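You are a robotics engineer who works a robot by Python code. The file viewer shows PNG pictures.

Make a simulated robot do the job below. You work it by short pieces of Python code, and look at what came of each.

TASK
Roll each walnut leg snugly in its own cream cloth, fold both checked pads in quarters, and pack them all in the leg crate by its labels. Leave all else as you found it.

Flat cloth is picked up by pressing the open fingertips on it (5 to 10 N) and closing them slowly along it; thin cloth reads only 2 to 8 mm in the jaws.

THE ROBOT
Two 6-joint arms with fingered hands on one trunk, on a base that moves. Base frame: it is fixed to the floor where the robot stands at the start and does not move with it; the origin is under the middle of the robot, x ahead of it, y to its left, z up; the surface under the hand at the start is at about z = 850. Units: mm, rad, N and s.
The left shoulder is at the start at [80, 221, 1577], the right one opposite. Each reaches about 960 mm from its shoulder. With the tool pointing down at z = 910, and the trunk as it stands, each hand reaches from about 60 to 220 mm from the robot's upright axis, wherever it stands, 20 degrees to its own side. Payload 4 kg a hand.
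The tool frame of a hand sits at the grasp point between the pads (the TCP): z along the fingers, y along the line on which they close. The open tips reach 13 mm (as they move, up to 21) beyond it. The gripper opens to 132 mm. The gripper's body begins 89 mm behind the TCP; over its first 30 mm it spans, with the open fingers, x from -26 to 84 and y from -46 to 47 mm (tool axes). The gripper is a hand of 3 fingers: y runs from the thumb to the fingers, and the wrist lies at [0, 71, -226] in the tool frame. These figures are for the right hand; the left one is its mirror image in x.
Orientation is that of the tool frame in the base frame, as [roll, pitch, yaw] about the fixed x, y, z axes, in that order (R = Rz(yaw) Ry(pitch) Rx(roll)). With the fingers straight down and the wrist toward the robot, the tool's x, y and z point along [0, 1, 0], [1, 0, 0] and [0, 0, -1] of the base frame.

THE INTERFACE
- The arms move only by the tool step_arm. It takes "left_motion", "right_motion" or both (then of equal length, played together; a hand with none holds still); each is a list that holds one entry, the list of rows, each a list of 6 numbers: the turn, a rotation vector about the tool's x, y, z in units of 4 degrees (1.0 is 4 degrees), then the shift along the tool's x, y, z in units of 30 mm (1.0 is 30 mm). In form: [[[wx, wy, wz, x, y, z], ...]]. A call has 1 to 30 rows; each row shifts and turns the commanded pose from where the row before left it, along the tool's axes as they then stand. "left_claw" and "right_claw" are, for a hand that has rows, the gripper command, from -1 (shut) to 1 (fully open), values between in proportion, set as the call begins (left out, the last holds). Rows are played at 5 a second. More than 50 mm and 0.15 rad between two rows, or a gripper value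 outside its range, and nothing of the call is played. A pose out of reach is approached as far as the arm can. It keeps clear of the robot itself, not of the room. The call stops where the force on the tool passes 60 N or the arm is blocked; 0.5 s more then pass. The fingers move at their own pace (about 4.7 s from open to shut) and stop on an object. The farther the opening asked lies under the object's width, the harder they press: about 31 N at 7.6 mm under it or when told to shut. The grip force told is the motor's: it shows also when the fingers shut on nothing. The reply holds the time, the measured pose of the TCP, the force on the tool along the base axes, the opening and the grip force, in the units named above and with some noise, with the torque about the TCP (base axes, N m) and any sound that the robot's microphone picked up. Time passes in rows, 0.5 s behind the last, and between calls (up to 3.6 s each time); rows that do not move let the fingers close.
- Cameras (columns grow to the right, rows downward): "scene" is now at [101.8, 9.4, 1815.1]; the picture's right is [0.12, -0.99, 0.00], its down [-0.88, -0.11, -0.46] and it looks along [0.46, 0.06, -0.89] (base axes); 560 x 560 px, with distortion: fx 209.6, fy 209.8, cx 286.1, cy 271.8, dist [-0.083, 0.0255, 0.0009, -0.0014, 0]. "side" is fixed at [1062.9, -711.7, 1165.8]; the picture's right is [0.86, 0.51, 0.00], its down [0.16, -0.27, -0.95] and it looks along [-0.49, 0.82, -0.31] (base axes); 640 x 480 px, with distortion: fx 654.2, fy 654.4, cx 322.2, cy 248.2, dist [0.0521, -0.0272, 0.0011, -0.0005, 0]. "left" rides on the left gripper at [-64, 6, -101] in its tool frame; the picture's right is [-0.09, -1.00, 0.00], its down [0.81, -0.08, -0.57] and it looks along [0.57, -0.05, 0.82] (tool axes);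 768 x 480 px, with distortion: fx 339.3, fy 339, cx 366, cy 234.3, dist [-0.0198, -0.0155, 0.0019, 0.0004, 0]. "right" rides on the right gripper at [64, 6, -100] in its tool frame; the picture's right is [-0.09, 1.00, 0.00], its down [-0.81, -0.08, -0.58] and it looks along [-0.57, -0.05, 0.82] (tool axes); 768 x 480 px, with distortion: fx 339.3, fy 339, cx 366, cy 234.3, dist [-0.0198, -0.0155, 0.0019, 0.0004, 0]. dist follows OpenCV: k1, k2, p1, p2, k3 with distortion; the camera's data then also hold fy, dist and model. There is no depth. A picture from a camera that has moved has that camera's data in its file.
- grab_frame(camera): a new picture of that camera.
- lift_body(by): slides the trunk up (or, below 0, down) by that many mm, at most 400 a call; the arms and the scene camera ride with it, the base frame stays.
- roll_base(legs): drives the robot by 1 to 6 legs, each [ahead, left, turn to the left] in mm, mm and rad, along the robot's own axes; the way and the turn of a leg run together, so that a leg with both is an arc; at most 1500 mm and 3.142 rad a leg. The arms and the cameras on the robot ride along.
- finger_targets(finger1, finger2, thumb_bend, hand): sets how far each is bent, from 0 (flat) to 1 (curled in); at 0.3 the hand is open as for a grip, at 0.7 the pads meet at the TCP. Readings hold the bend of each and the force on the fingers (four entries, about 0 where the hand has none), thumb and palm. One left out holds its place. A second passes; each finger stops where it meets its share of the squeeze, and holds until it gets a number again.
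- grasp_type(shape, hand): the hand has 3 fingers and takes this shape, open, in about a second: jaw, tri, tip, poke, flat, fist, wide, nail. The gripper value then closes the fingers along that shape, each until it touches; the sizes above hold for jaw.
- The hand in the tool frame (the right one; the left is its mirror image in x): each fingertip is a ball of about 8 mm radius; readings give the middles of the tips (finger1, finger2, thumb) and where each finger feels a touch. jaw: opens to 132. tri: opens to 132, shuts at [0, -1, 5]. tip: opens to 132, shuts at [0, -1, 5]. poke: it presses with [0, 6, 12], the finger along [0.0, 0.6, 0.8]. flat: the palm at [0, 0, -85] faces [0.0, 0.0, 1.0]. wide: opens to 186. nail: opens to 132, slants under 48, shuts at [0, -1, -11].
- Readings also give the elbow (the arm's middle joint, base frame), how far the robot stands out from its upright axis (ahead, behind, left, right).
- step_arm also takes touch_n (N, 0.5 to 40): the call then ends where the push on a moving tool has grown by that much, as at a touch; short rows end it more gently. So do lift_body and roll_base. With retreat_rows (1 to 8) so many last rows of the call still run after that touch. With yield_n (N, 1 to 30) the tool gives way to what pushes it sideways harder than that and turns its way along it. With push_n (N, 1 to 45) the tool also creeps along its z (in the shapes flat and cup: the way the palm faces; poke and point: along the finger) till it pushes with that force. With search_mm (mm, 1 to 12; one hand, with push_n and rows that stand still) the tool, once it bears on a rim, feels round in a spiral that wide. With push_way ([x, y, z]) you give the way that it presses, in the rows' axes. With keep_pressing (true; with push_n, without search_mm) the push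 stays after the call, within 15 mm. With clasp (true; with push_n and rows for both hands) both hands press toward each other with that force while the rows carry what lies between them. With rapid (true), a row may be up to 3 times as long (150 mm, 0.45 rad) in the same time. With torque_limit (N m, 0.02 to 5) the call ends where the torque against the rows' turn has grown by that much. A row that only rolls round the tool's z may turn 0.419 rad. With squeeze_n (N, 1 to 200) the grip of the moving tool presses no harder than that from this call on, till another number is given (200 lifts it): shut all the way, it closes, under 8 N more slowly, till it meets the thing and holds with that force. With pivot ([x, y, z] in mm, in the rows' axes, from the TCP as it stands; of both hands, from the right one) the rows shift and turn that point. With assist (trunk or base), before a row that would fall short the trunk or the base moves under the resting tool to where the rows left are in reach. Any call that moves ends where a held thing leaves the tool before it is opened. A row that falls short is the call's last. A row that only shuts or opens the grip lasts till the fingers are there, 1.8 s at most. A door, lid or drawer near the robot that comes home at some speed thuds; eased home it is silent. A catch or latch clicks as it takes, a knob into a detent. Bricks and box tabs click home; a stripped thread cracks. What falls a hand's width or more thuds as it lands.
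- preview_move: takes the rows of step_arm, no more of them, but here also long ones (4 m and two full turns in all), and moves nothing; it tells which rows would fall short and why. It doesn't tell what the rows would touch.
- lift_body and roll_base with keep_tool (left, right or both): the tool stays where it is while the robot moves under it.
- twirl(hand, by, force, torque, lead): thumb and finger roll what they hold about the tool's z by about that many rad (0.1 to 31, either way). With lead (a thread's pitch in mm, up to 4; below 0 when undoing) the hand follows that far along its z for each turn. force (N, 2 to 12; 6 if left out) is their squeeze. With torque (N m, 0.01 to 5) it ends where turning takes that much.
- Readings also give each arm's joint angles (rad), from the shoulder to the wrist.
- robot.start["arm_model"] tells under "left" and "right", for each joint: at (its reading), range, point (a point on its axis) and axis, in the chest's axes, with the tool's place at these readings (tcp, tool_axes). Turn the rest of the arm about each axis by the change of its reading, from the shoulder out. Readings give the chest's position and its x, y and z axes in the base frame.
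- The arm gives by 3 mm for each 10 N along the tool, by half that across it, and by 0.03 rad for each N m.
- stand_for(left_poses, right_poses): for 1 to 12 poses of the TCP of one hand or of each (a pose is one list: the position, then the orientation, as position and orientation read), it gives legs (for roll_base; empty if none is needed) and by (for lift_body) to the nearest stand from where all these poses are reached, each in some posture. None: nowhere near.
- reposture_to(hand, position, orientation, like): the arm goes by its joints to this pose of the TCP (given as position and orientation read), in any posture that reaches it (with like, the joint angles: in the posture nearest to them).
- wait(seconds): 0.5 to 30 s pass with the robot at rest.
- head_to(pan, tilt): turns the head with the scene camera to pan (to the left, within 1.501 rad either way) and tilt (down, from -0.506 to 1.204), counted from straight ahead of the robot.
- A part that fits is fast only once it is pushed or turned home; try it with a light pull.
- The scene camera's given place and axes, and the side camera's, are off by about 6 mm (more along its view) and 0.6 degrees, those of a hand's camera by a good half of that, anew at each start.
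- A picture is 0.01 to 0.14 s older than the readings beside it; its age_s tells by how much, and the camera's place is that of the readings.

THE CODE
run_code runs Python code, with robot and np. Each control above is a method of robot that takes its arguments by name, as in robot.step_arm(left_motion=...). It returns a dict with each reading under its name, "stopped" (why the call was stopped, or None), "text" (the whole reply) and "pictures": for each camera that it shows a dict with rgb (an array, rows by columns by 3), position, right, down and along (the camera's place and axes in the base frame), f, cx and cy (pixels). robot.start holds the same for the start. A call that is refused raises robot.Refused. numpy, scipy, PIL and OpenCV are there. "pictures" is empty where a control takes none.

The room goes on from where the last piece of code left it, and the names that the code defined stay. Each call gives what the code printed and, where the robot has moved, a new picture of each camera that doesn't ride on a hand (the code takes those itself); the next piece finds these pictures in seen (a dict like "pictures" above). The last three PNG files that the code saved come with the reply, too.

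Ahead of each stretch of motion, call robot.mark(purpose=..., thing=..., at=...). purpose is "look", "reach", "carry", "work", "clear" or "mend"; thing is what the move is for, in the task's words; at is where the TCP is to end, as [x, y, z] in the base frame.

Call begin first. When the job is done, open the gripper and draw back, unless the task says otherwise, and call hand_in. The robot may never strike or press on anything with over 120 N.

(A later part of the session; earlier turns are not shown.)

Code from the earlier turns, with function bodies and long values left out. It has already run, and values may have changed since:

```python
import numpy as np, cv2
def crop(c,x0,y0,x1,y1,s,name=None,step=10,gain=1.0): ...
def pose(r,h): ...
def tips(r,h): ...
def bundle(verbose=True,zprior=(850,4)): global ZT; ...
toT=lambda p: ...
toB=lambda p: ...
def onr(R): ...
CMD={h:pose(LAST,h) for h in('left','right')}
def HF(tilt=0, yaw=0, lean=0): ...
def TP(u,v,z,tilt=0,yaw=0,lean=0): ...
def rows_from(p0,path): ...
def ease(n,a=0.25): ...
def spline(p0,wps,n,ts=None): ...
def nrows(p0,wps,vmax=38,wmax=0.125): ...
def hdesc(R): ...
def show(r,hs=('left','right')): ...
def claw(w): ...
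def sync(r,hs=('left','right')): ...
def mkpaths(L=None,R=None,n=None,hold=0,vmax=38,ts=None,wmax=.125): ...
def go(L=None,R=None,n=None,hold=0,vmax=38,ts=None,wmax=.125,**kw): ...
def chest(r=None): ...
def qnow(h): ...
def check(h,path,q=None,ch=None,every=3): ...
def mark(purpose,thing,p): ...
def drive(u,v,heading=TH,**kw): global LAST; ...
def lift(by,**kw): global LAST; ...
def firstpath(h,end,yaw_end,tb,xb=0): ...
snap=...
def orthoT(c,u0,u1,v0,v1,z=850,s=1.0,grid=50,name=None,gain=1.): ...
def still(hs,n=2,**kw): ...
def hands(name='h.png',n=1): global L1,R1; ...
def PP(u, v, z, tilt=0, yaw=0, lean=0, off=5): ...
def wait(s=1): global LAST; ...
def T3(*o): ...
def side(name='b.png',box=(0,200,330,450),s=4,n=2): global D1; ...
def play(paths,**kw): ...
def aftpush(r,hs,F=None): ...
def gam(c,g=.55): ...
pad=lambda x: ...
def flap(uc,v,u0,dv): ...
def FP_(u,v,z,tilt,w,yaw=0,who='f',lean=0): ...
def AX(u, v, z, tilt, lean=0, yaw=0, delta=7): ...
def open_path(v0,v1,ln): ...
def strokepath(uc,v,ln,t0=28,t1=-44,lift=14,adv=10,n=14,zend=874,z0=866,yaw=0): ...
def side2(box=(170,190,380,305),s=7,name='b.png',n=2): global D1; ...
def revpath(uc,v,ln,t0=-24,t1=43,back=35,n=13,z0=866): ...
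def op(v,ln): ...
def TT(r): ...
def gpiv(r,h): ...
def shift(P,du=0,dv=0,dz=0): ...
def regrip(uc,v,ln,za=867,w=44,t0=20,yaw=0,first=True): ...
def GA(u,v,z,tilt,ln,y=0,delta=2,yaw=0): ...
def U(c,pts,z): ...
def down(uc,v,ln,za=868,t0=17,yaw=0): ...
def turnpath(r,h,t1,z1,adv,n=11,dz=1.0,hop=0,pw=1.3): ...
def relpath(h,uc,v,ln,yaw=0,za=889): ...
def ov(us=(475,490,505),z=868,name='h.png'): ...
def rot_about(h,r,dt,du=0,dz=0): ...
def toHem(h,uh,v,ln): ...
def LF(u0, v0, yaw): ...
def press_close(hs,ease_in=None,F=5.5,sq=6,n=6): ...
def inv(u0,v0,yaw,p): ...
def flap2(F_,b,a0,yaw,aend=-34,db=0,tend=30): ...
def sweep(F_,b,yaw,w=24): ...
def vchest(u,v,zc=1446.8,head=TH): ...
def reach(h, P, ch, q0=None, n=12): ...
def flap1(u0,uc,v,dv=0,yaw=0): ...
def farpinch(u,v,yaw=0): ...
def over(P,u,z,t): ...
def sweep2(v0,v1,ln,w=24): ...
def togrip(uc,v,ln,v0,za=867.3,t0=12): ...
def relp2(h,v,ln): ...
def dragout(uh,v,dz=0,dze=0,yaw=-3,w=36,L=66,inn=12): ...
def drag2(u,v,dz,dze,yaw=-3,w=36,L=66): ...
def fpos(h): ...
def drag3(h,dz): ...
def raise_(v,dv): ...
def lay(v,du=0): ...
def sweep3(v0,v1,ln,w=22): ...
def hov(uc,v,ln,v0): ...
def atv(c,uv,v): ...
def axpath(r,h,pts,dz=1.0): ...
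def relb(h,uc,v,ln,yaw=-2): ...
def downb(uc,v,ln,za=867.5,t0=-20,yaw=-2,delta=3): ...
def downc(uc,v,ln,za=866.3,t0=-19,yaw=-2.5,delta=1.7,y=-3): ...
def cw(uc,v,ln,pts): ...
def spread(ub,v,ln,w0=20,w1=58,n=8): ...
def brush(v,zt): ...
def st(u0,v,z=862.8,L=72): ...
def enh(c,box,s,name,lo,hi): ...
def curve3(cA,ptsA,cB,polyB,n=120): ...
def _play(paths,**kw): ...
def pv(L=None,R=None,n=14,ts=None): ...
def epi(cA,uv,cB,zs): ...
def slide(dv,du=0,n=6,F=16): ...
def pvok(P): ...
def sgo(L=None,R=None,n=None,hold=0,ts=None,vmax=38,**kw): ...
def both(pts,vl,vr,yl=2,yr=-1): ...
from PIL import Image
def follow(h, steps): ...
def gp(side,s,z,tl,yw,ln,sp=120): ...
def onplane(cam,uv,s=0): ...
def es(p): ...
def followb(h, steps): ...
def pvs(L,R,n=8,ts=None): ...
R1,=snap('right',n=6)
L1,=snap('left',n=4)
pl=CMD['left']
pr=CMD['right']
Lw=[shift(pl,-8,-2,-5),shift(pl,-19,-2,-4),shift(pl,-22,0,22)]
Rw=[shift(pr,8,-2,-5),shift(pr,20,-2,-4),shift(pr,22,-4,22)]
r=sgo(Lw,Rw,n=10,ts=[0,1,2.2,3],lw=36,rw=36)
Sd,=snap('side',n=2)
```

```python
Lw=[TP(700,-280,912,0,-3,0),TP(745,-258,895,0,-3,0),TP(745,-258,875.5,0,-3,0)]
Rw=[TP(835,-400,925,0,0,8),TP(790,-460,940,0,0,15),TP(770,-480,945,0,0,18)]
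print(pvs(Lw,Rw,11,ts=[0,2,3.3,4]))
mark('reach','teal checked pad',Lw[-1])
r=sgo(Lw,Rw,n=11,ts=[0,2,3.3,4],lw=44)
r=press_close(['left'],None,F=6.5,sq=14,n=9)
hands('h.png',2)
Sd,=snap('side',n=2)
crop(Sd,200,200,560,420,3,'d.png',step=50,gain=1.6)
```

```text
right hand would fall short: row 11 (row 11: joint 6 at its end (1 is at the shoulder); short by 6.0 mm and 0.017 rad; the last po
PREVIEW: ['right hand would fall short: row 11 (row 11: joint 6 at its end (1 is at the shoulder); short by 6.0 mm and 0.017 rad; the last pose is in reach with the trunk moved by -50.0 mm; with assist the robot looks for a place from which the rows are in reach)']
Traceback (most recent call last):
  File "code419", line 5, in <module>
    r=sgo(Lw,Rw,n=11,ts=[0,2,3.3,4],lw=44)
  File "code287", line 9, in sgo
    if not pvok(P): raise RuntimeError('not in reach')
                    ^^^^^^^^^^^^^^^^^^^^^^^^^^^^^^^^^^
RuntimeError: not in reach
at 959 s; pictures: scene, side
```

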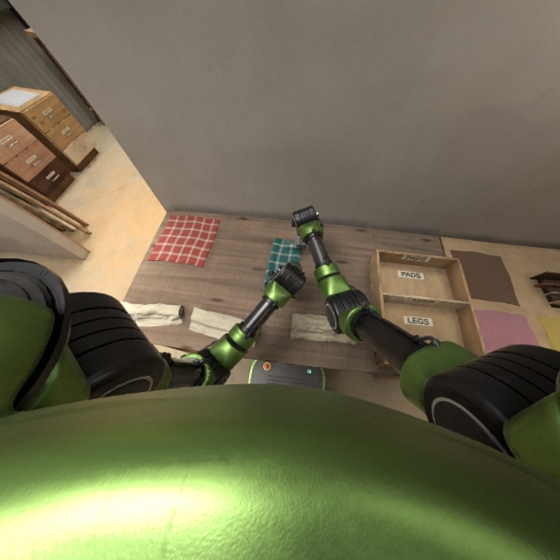

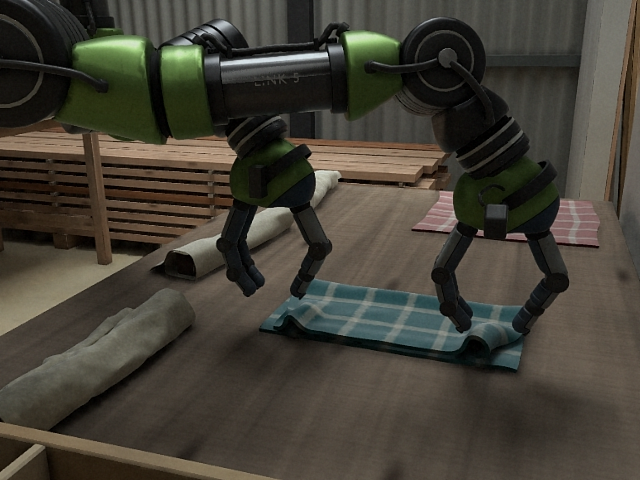

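```python
Rw=[TP(815,-410,930,0,-6,4),TP(700,-470,955,5,-14,8),TP(650,-480,960,8,-16,10)]
mark('reach','teal checked pad',Lw[-1])
r=sgo(Lw,Rw,n=12,ts=[0,2,3.3,4],lw=44)
r=press_close(['left'],None,F=6.5,sq=14,n=9)
hands('h.png',2)
Sd,=snap('side',n=2)
crop(Sd,200,200,560,420,3,'d.png',step=50,gain=1.6)
```

```text
t 962.3 stopped None
  left [ 743.4 -258.4  874.1] tilt,yaw,lean [-0.  -3.  -0.3] err [-1.6 -0.4 -1.4] F [ 0.1 -0.4  0.2] w 44.5 g 0.1 ff [0.0, 0.0, 0.1, 0.0, 0.0, 0.1]
  right [ 649.5 -480.7  959.2] tilt,yaw,lean [  8.1 -16.   10. ] err [-0.5 -0.7 -0.8] F [ 0.9 -0.7  1.4] w 35.9 g 0.0 ff [0.0, 0.1, 0.0, 0.0, 0.0, 0.0]
   ["left joints allow a turn about the tool's z of: [0.0, -1.745]", "right joints allow a turn about the tool's z of: [1.222, -0.349]"]
t 963.3 stopped None
  left [ 743.7 -257.4  870.1] tilt,yaw,lean [-0.  -3.  -0.3] err [-1.3  0.6 -5.4] F [-0.2 -0.6  4.5] w 44.7 g 0.1 ff [0.1, 0.1, 0.0, 0.1, 0.0, 0.0]
   ['left_mean force: [0.01, -0.47, 2.01]', 'right_mean force: [0.98, -0.47, 1.52]', "left joints allow a turn about the tool's z of: [0.0, -1.92]"]
t 967.7 stopped None
  left [ 744.4 -257.3  869.7] tilt,yaw,lean [ 0.2 -3.1 -0.4] err [0.8 0.1 1.5] F [ 1.7 -1.   6.6] w 6.8 g 13.7 ff [0.0, 0.0, 0.1, 0.0, 0.0, 0.0]
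   ['left_mean force: [0.97, -0.26, 5.79]', 'right_mean force: [0.89, -0.44, 1.21]', "left joints allow a turn about the tool's z of: [0.0, -1.92]"]
   tips left [[736.2, -244.8, 864.1], [735.3, -269.0, 864.7], [757.4, -257.9, 867.1]] gap 21.7
   tips right [[622.5, -483.5, 949.0], [629.7, -461.0, 953.5], [675.9, -488.4, 959.0]] gap 52.9
at 968 s; pictures: scene, side, h.png, d.png
```

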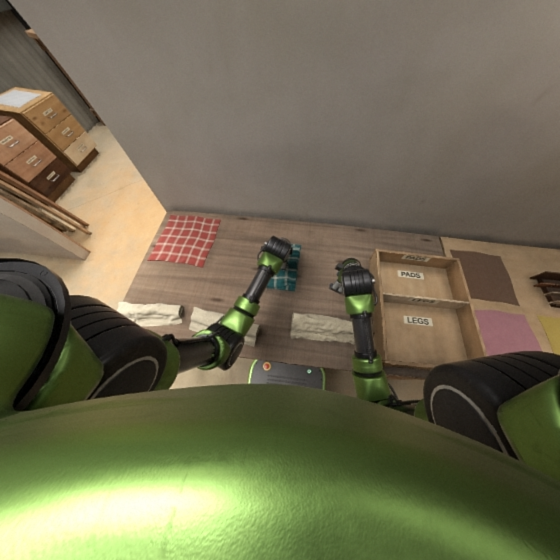

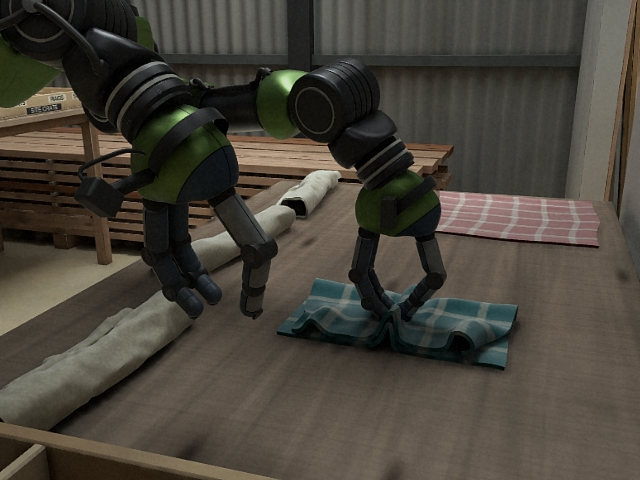

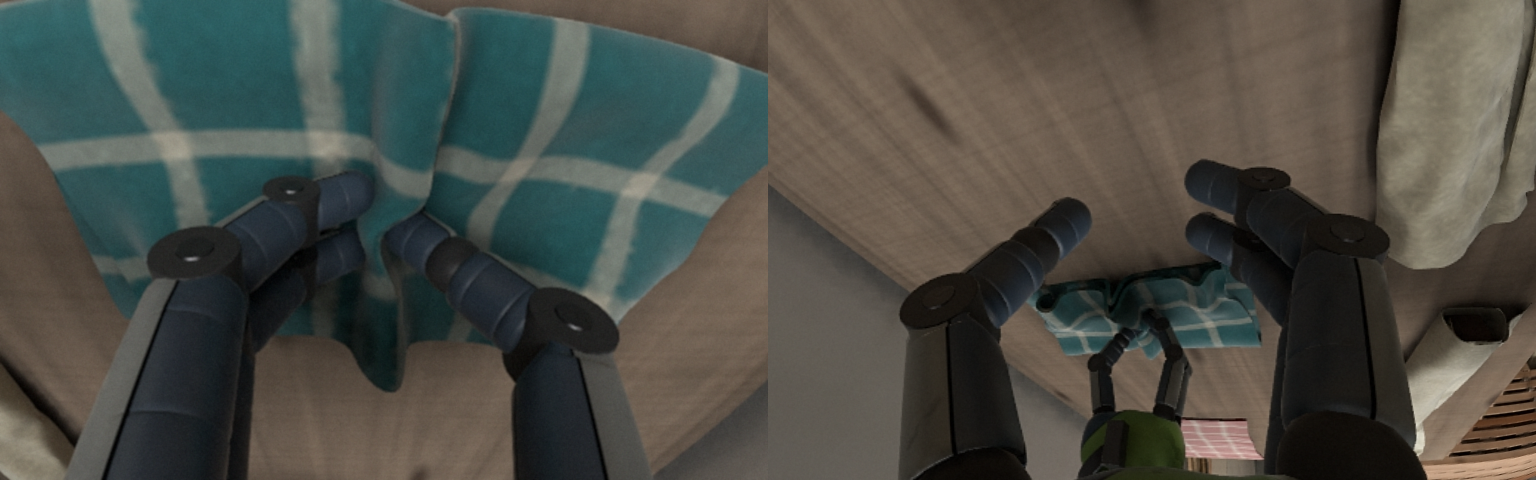

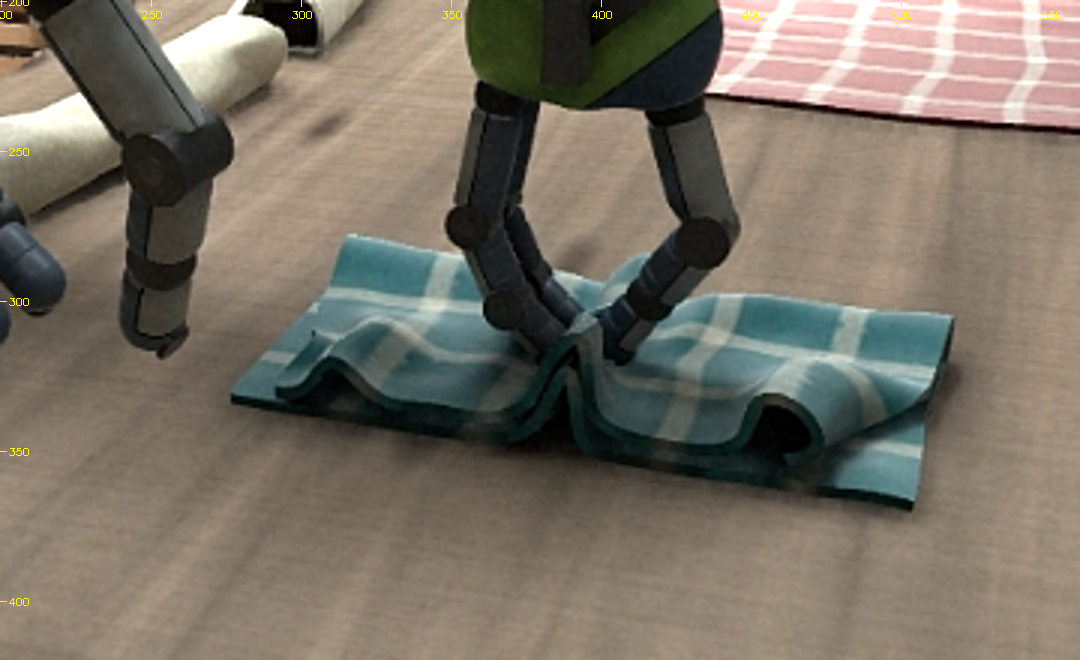

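```python
Lw=[TP(745,-258,900,0,-3,0),TP(750,-258,1005,0,-3,0)]
mark('work','teal checked pad',Lw[-1])
r=sgo(Lw,None,n=9,hold=2); TT(r)
hands('h.png',2)
Sd,=snap('side',n=2)
crop(Sd,260,120,520,380,4,'d.png',step=50,gain=1.7)
```

```text
t 970.0 stopped None
  left [ 749.1 -257.5 1003.8] tilt,yaw,lean [-0.1 -3.  -0.3] err [-0.9  0.5 -1.2] F [-0.1 -0.4 -0.1] w 6.2 g 13.9 ff [0.0, 0.0, 0.1, 0.1, 0.0, 0.0]
   ['left_mean force: [-0.16, -0.48, -0.44]', 'right_mean force: [0.83, -0.44, 1.19]', "left joints allow a turn about the tool's z of: [0.0, -1.222]"]
   tips left [[740.8, -245.0, 998.3], [741.2, -269.3, 998.4], [761.4, -257.8, 1001.2]] gap 20.4
   tips right [[622.8, -483.4, 948.9], [630.0, -460.9, 953.4], [676.1, -488.3, 958.9]] gap 52.9
at 971 s; pictures: scene, side, h.png, d.png
```

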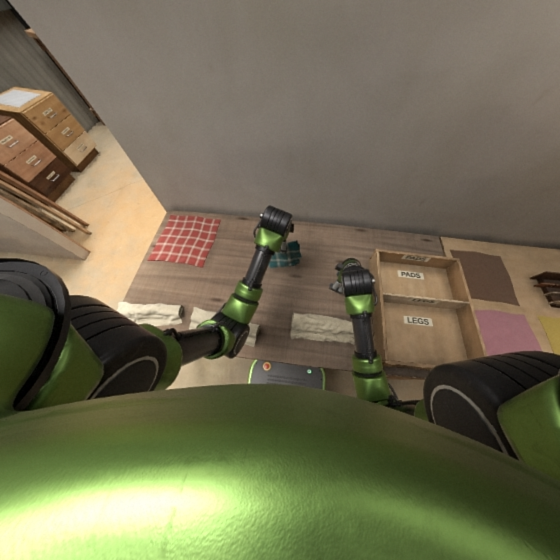

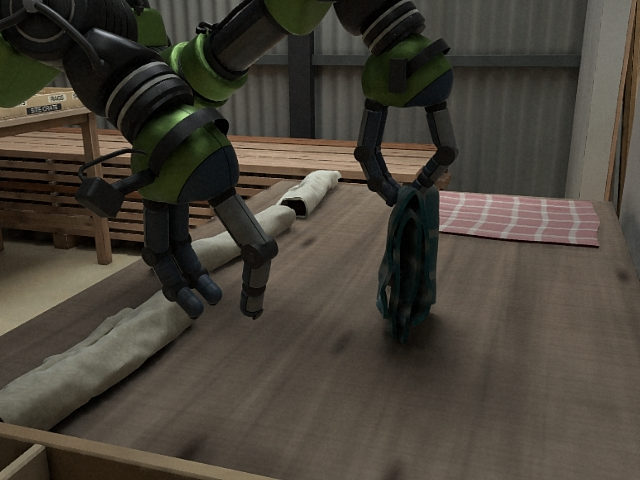

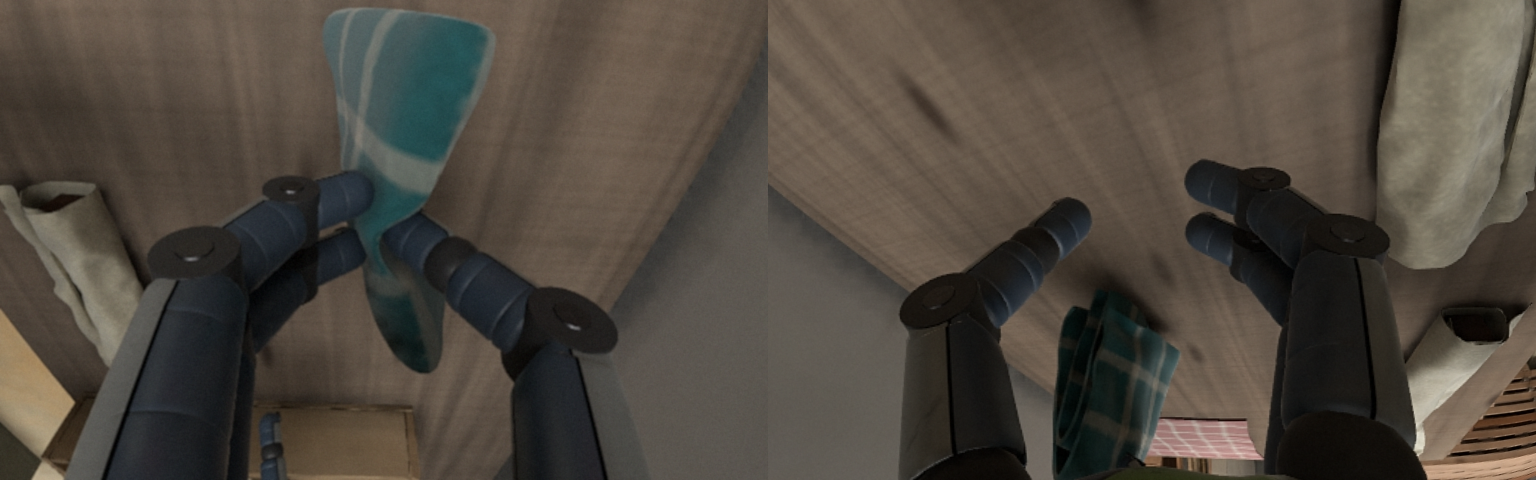

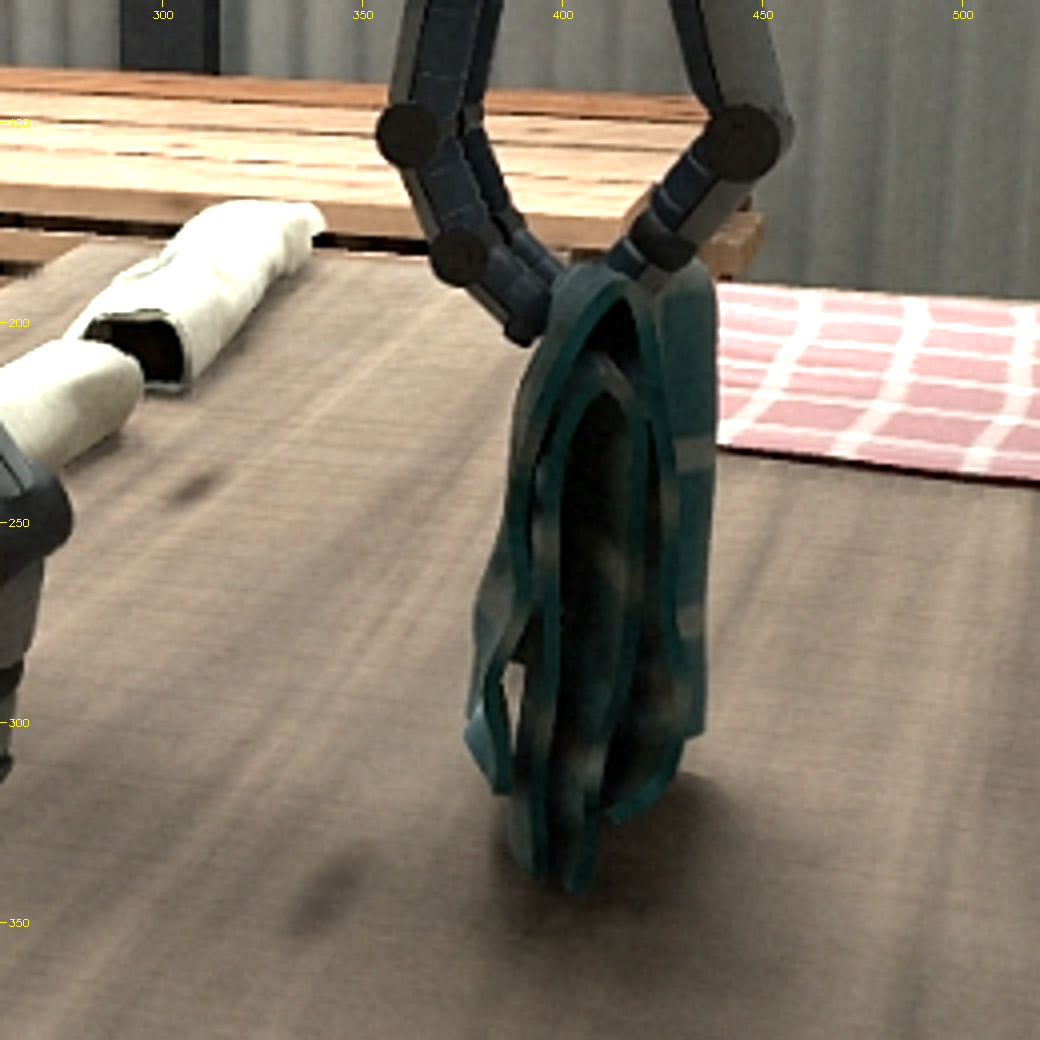

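```python
print(atv(Sd,(404,342),-322),atv(Sd,(385,318),-322))
Lw=[PP(722,-258,992,20,-3,0),PP(675,-258,972,34,-3,0),PP(635,-258,942,42,-3,0),PP(605,-258,905,45,-3,0),PP(594,-258,884,45,-3,0)]
Rw=None
print(pvs(Lw,None,14))
mark('work','teal checked pad',Lw[-1])
r=sgo(Lw,None,n=15,hold=1); TT(r)
hands('h.png',2)
Sd,=snap('side',n=2)
crop(Sd,200,180,460,380,4,'d.png',step=50,gain=1.7)
```

```text
[ 768.5 -322.   860.9] [ 748.2 -322.   884.9]
every row is in reach
t 975.4 stopped None
  left [ 589.2 -256.8  887.1] tilt,yaw,lean [44.9 -3.4 -0.3] err [-1.3  1.1 -0.4] F [-0.6  0.6 -1.6] w 6.0 g 13.4 ff [0.0, 0.1, 0.0, 0.0, 0.1, 0.1]
   ["left joints allow a turn about the tool's z of: [0.698, -5.236]"]
   tips left [[587.3, -245.1, 877.9], [587.2, -268.8, 878.1], [599.8, -257.0, 893.9]] gap 20.1
   tips right [[622.4, -483.0, 949.0], [629.6, -460.5, 953.4], [675.8, -487.9, 959.0]] gap 52.9
at 975 s; pictures: scene, side, h.png, d.png
```

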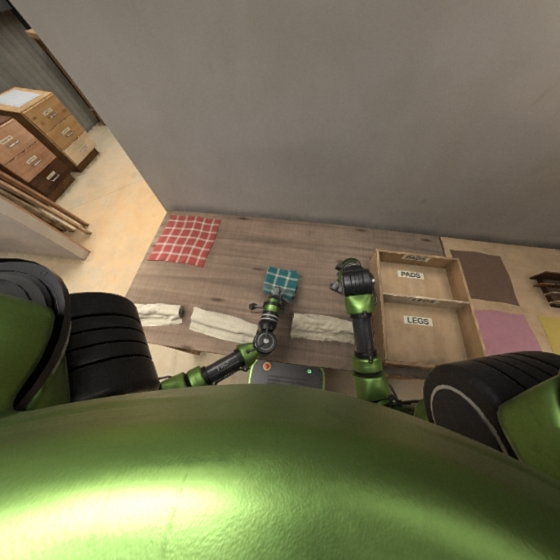

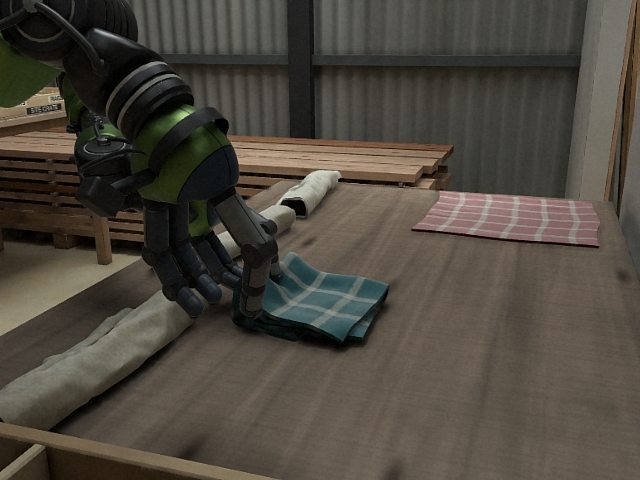

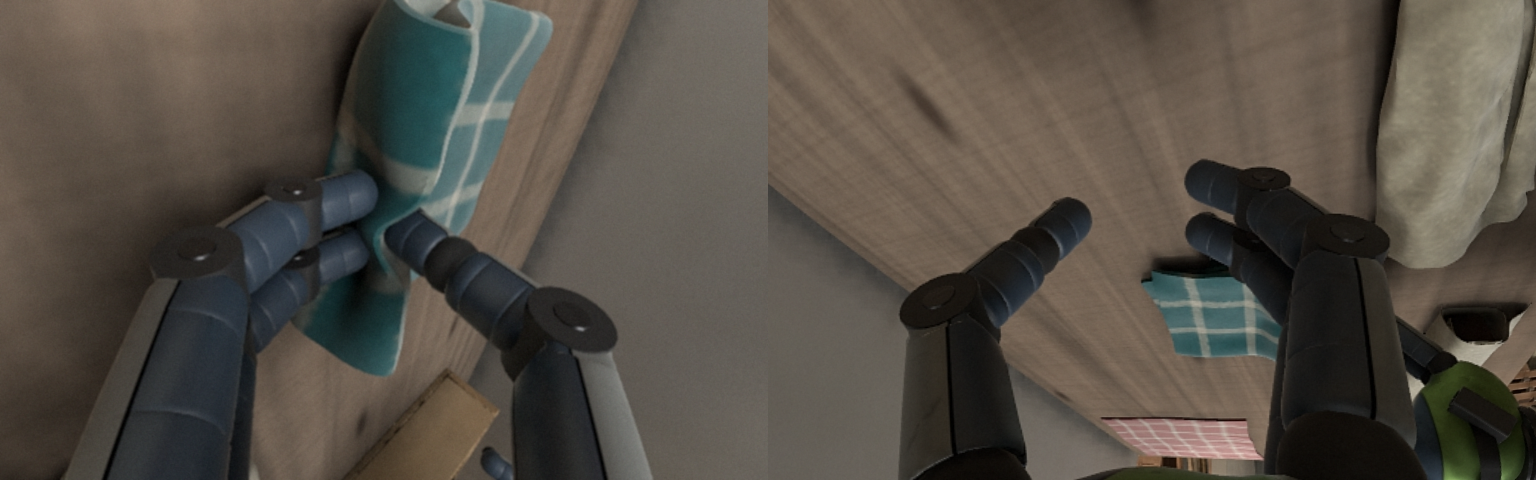

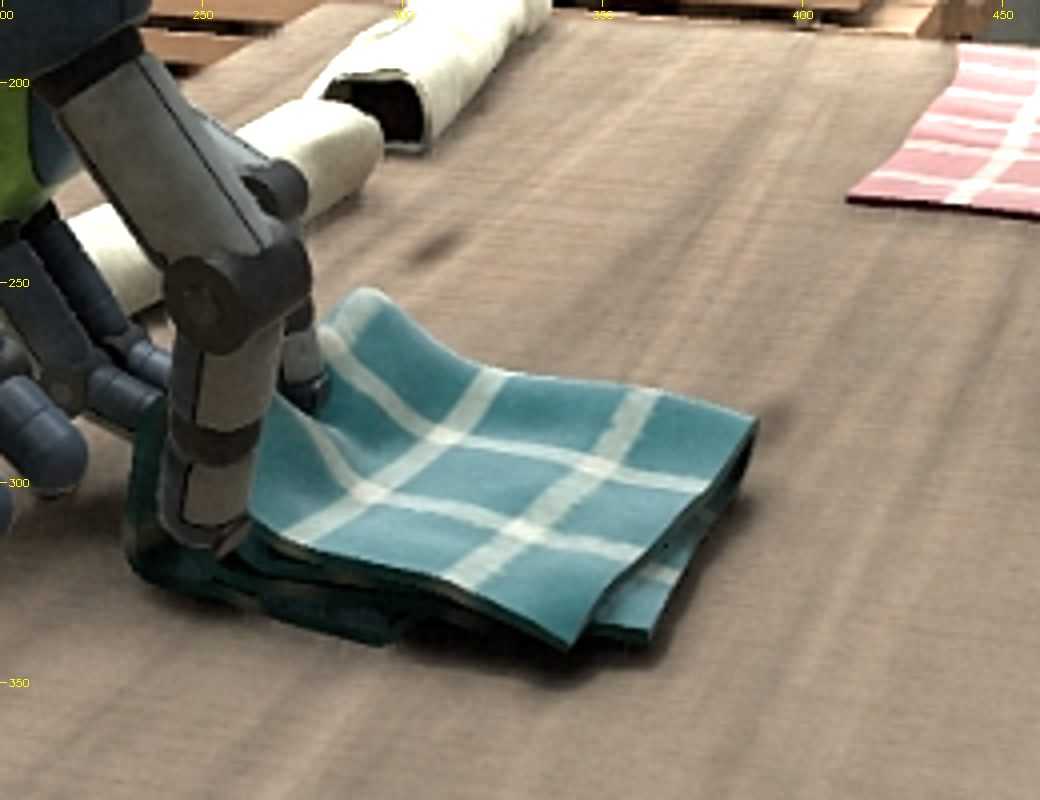

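```python
Sd,=snap('side',n=8); R1,=snap('right',n=8)
crop(gam(Sd,0.55),220,280,400,360,6,'a.png',step=20)
crop(gam(R1,0.55),360,240,520,370,6,'b.png',step=20)
print(U(Sd,[(296,340),(342,342),(362,339),(389,286)],855))
```

```text
[[657.0, -338.7, 855.0], [704.6, -329.2, 855.0], [722.8, -316.3, 855.0], [717.2, -159.5, 855.0]]
at 975 s; pictures: a.png, b.png
```

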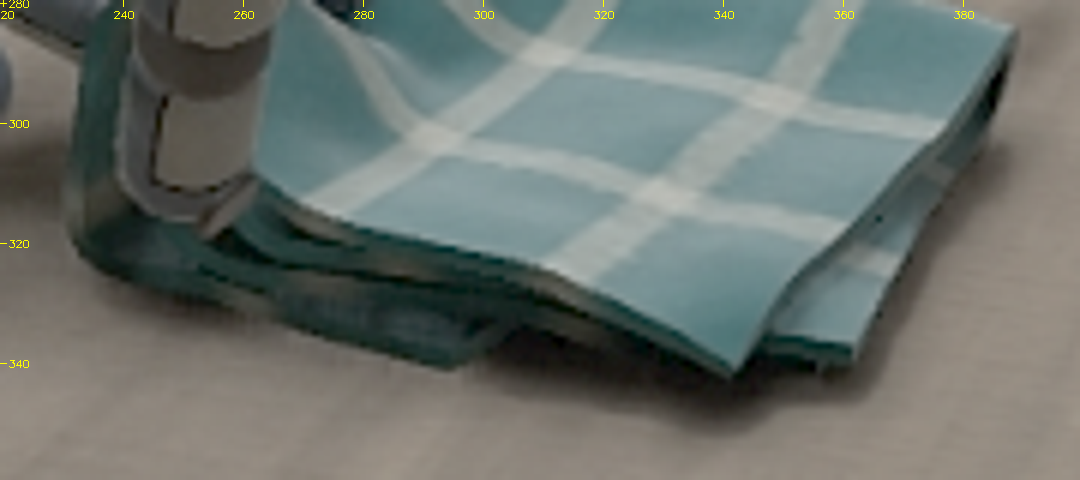

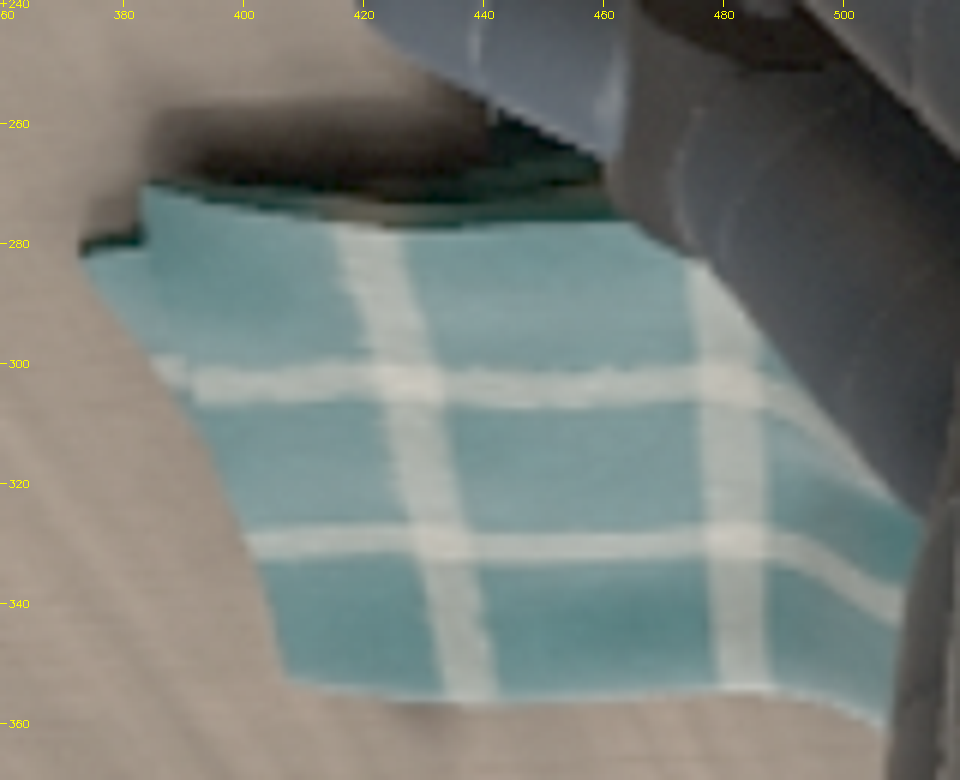

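```python
Lw=[PP(580,-258,880,48,-3,0),PP(566,-258,879,50,-3,0)]
mark('work','teal checked pad',Lw[-1])
r=sgo(Lw,None,n=5,hold=1); TT(r)
hands('h.png',2)
Sd,=snap('side',n=6)
crop(gam(Sd,0.55),190,240,400,360,5,'a.png',step=20)
```

```text
t 976.9 stopped None
  left [ 561.5 -256.6  881.7] tilt,yaw,lean [49.8 -3.2 -0.1] err [-0.6  1.2 -0.5] F [-0.4  0.7 -2.4] w 6.0 g 14.3 ff [0.0, 0.1, 0.1, 0.0, 0.0, 0.1]
   ["left joints allow a turn about the tool's z of: [0.873, -5.061]"]
   tips left [[560.3, -245.0, 872.4], [560.4, -268.7, 872.6], [571.5, -256.8, 889.4]] gap 20.1
   tips right [[622.6, -482.9, 949.0], [629.7, -460.4, 953.4], [675.9, -487.8, 959.0]] gap 52.9
at 977 s; pictures: scene, side, h.png, a.png
```

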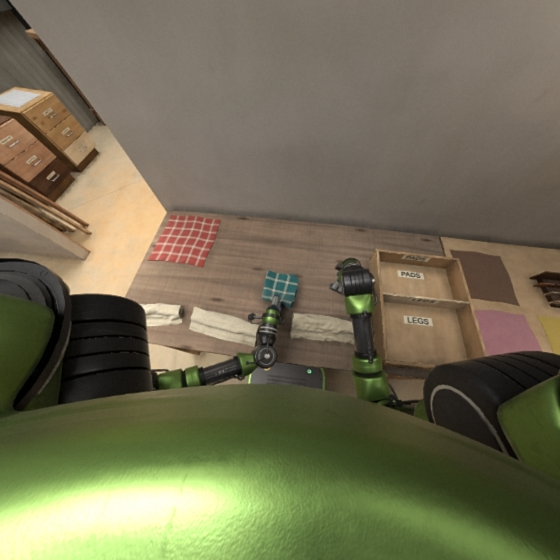

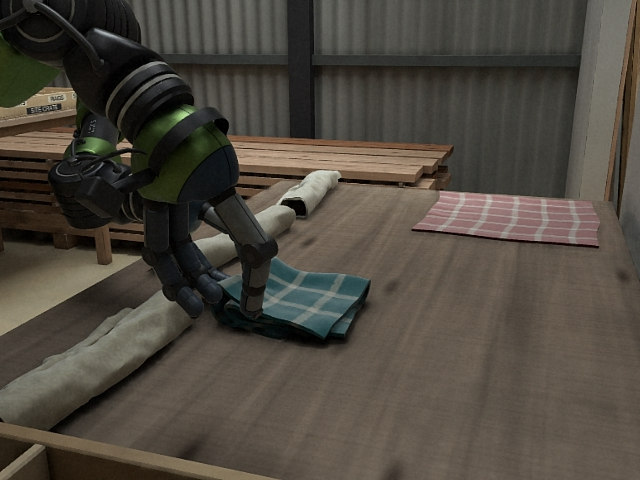

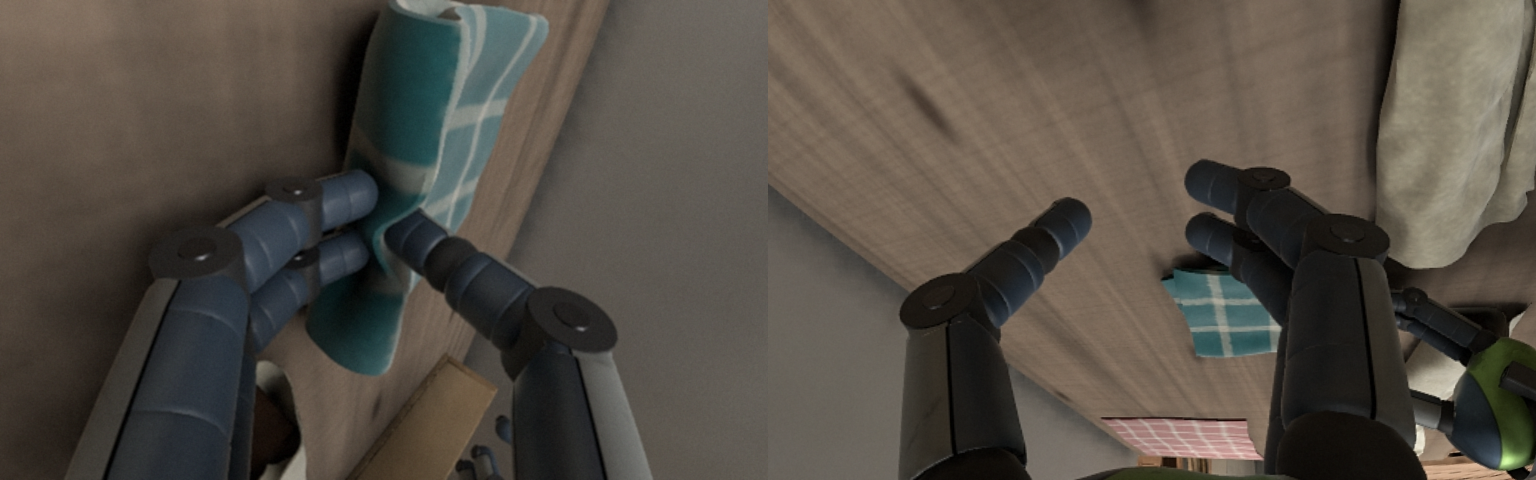

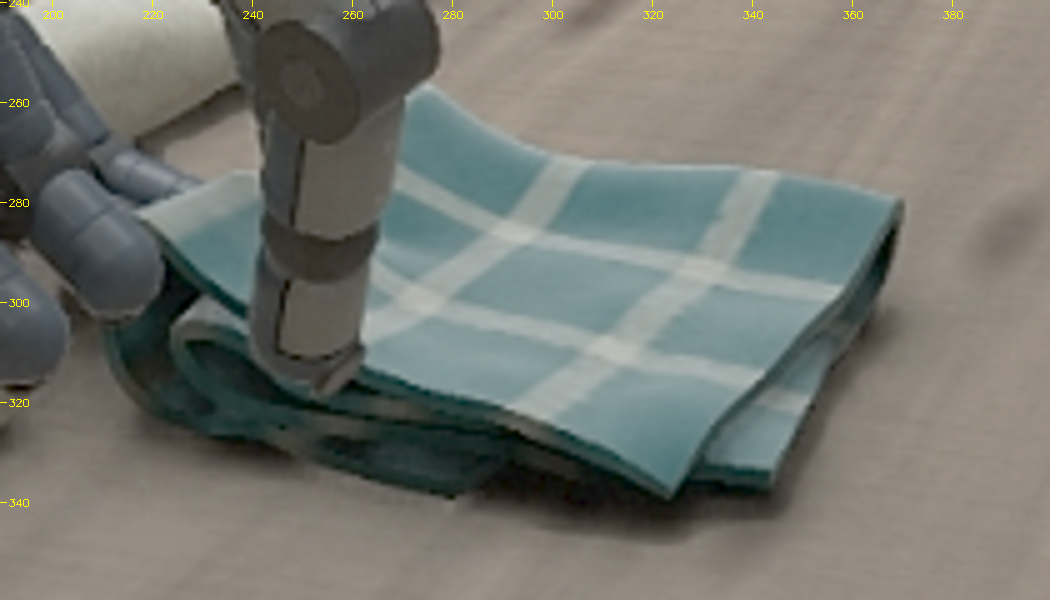

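```python
for yw,ln in[(0,0),(5,0),(10,0),(15,0)]:
    print('left yaw',yw)
    followb('left',[(TP(600,-230,990,15,5,0),196,-331,1454),(TP(600,211,990,15,5,0),196,110,1454),(TP(848,315,870,0,yw,ln),196,110,1454),(TP(848,300,1020,0,yw,ln),196,110,1454),(TP(600,260,885,45,yw,ln),196,110,1454)])
print('right')
followb('right',[(TP(650,-39,960,8,-16,10),196,110,1454),(TP(848,170,870,0,0,0),196,110,1454),(TP(848,155,1020,0,0,0),196,110,1454),(TP(600,115,885,45,0,0),196,110,1454)])
```

```text
left yaw 0
    ([-0.56, -0.33, 2.31, -0.56, -1.2, -2.5], 0.0)
    ([-0.56, -0.33, 2.31, -0.56, -1.2, -2.5], 0.0)
    ([-0.03, 0.35, 1.27, -0.02, -0.92, -3.0], 0.107)
    ([-0.06, 0.42, 1.61, -0.04, -1.34, -3.0], 0.089)
    ([-0.52, -0.6, 1.89, -1.86, -0.55, -1.19], 0.0)
left yaw 5
    ([-0.56, -0.33, 2.31, -0.56, -1.2, -2.5], 0.0)
    ([-0.56, -0.33, 2.31, -0.56, -1.2, -2.5], 0.0)
    ([-0.04, 0.35, 1.27, -0.1, -0.93, -2.98], 0.0)
    ([-0.07, 0.42, 1.61, -0.1, -1.34, -3.0], 0.0)
    ([-0.63, -0.57, 1.88, -1.73, -0.72, -1.28], 0.0)
left yaw 10
    ([-0.56, -0.33, 2.31, -0.56, -1.2, -2.5], 0.0)
    ([-0.56, -0.33, 2.31, -0.56, -1.2, -2.5], 0.0)
    ([-0.05, 0.36, 1.26, -0.18, -0.94, -2.86], 0.0)
    ([-0.08, 0.42, 1.61, -0.17, -1.35, -2.91], 0.0)
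    ([-0.71, -0.54, 1.87, -1.65, -0.88, -1.33], 0.0)
left yaw 15
    ([-0.56, -0.33, 2.31, -0.56, -1.2, -2.5], 0.0)
    ([-0.56, -0.33, 2.31, -0.56, -1.2, -2.5], 0.0)
    ([-0.06, 0.36, 1.25, -0.25, -0.96, -2.74], 0.0)
    ([-0.09, 0.43, 1.6, -0.23, -1.37, -2.82], 0.0)
    ([-0.77, -0.5, 1.85, -1.6, -1.03, -1.36], 0.0)
right
    ([-0.23, -0.24, 2.18, -0.29, -1.14, -2.54], 0.0)
    ([-0.51, 0.61, 0.86, -0.42, -0.88, -2.47], 0.0)
    ([-0.48, 0.59, 1.33, -0.31, -1.29, -2.67], 0.0)
    ([-1.08, -0.3, 1.72, -1.55, -1.07, -1.44], 0.0)
at 977 s; pictures: none, as the robot has not moved
```

```python
Lw=[PP(564,-258,881,48,-3,0),PP(548,-258,892,42,-3,0),PP(548,-250,930,30,0,0),PP(600,-215,985,12,7,0)]
Rw=[CMD['right'],shift(CMD['right'],0,0,5),TP(655,-440,975,6,-10,6),TP(660,-400,990,5,-4,2)]
mark('clear','teal checked pad',Lw[-1])
r=sgo(Lw,Rw,n=14,ts=[0,1.3,2.3,3.3,4.6],lw=30); TT(r)
hands('h.png',2)
Sd,=snap('side',n=6)
crop(gam(Sd,0.55),190,240,400,360,5,'a.png',step=20)
```

```text
t 981.1 stopped None
  left [ 598.3 -214.1  988.8] tilt,yaw,lean [11.8  6.6 -0.2] err [-0.7  1.  -1.1] F [-0.2  0.  -0.7] w 31.7 g 0.1 ff [0.0, 0.0, 0.0, 0.1, 0.0, 0.0]
  right [ 659.  -400.9  989.4] tilt,yaw,lean [ 4.9 -4.1  2. ] err [-1.  -0.9 -0.6] F [ 0.6 -0.8  0.9] w 35.9 g 0.0 ff [0.0, 0.0, 0.0, 0.0, 0.0, 0.0]
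   ["left joints allow a turn about the tool's z of: [0.349, -1.222]", "right joints allow a turn about the tool's z of: [1.047, -0.175]"]
   tips left [[576.0, -204.8, 979.0], [577.8, -229.5, 979.4], [623.6, -211.5, 989.7]] gap 48.2
   tips right [[632.8, -410.3, 981.8], [635.2, -386.4, 982.9], [686.5, -402.8, 987.6]] gap 52.9
at 981 s; pictures: scene, side, h.png, a.png
```

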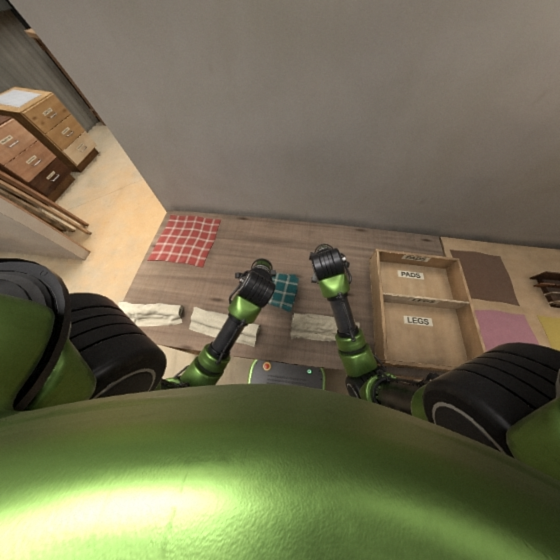

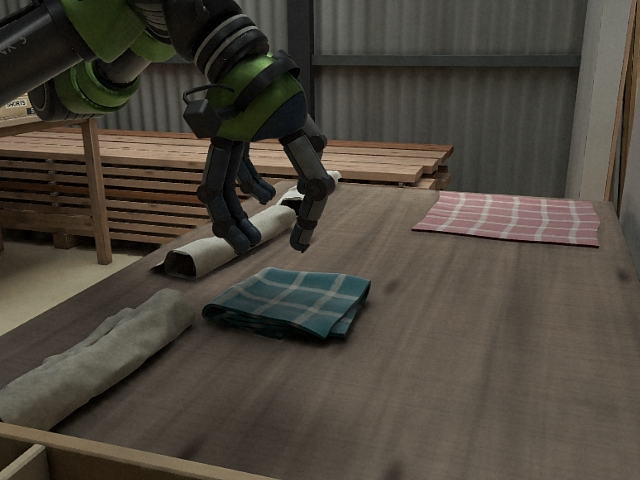

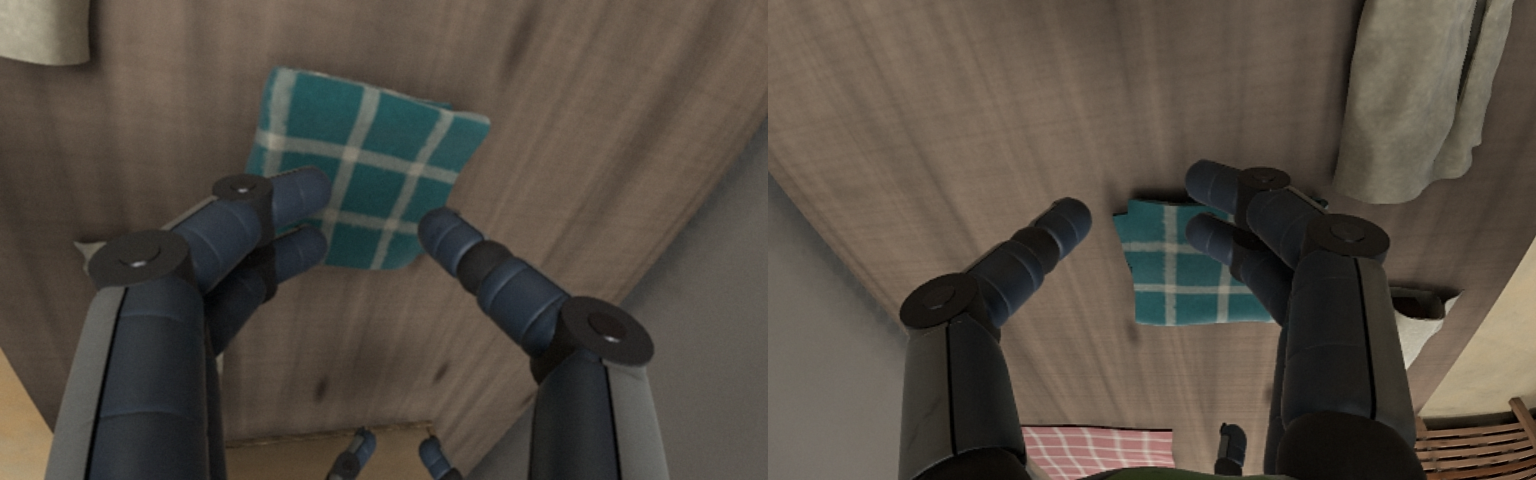

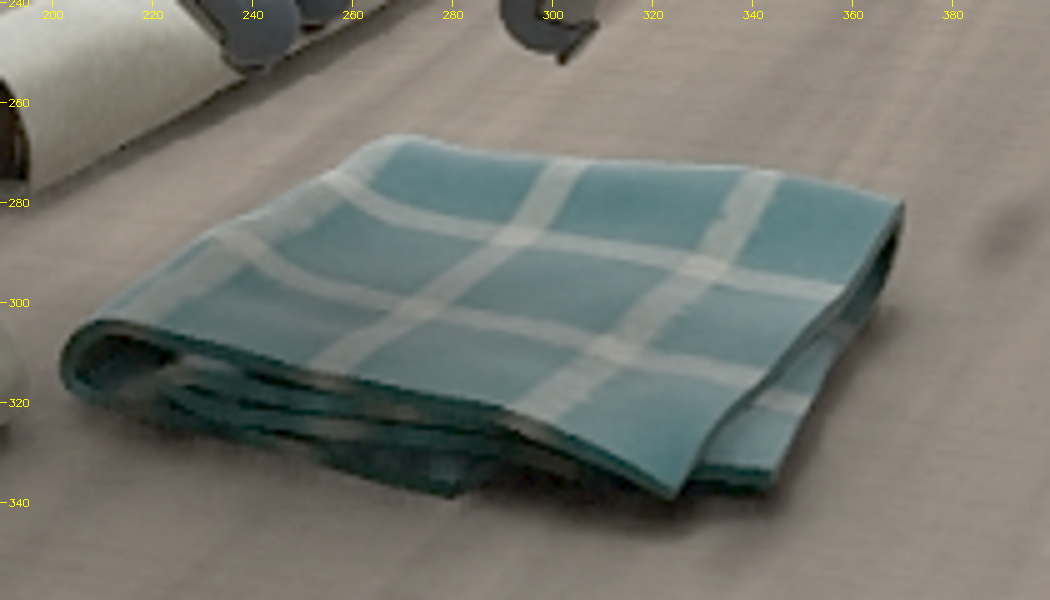

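```python
a=orthoT(L1,500,760,-380,-140,868,3,20,'t1.png',1.3)
mark('reach','red checked pad',toB([848,245,930]))
r=drive(196,105)
Lw=[TP(760,285,965,6,7,-2),TP(846,320,925,0,7,0)]; Rw=[TP(770,115,965,3,0,1),TP(846,168,925,0,0,0)]
r=sgo(Lw,Rw,n=11,hold=1,lw=40,rw=40)
hands('h.png',3)
a=orthoT(L1,660,1020,60,430,854,2.4,20,None,1.3); b=orthoT(R1,660,1020,60,430,854,2.4,20,None,1.3)
Image.fromarray(np.hstack([np.array(a),np.array(b)])).save('o.png')
```

```text
base [191.01 104.34] 0.215
t 984.0 stopped None
  left [600.  217.9 988.9] tilt,yaw,lean [11.9  6.4 -0.1] err [0. 0. 0.] F [ 0.1  0.1 -0.5] w 31.7 g 0.1 ff [0.0, 0.0, 0.0, 0.0, 0.0, 0.0]
  right [660.3  30.6 989.3] tilt,yaw,lean [ 4.9 -4.3  2.2] err [0. 0. 0.] F [ 0.4 -0.5  1.2] w 35.9 g 0.1 ff [0.0, 0.0, 0.0, 0.0, 0.0, 0.0]
t 987.4 stopped None
  left [845.7 322.1 924.7] tilt,yaw,lean [-0.2  7.  -0.2] err [-0.3  2.1 -0.3] F [-0.2 -0.4 -0.2] w 41.1 g 0.0 ff [0.0, 0.1, 0.0, 0.1, 0.0, 0.0]
  right [846.1 169.5 924.4] tilt,yaw,lean [ 0.1 -0.2 -0.2] err [ 0.1  1.5 -0.6] F [ 0.1 -0.4  0.9] w 39.5 g 0.0 ff [0.1, 0.0, 0.0, 0.0, 0.0, 0.0]
   ["left joints allow a turn about the tool's z of: [0.0, -2.094]", "right joints allow a turn about the tool's z of: [1.222, -0.349]"]
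at 987 s; pictures: scene, side, t1.png, h.png, o.png
```

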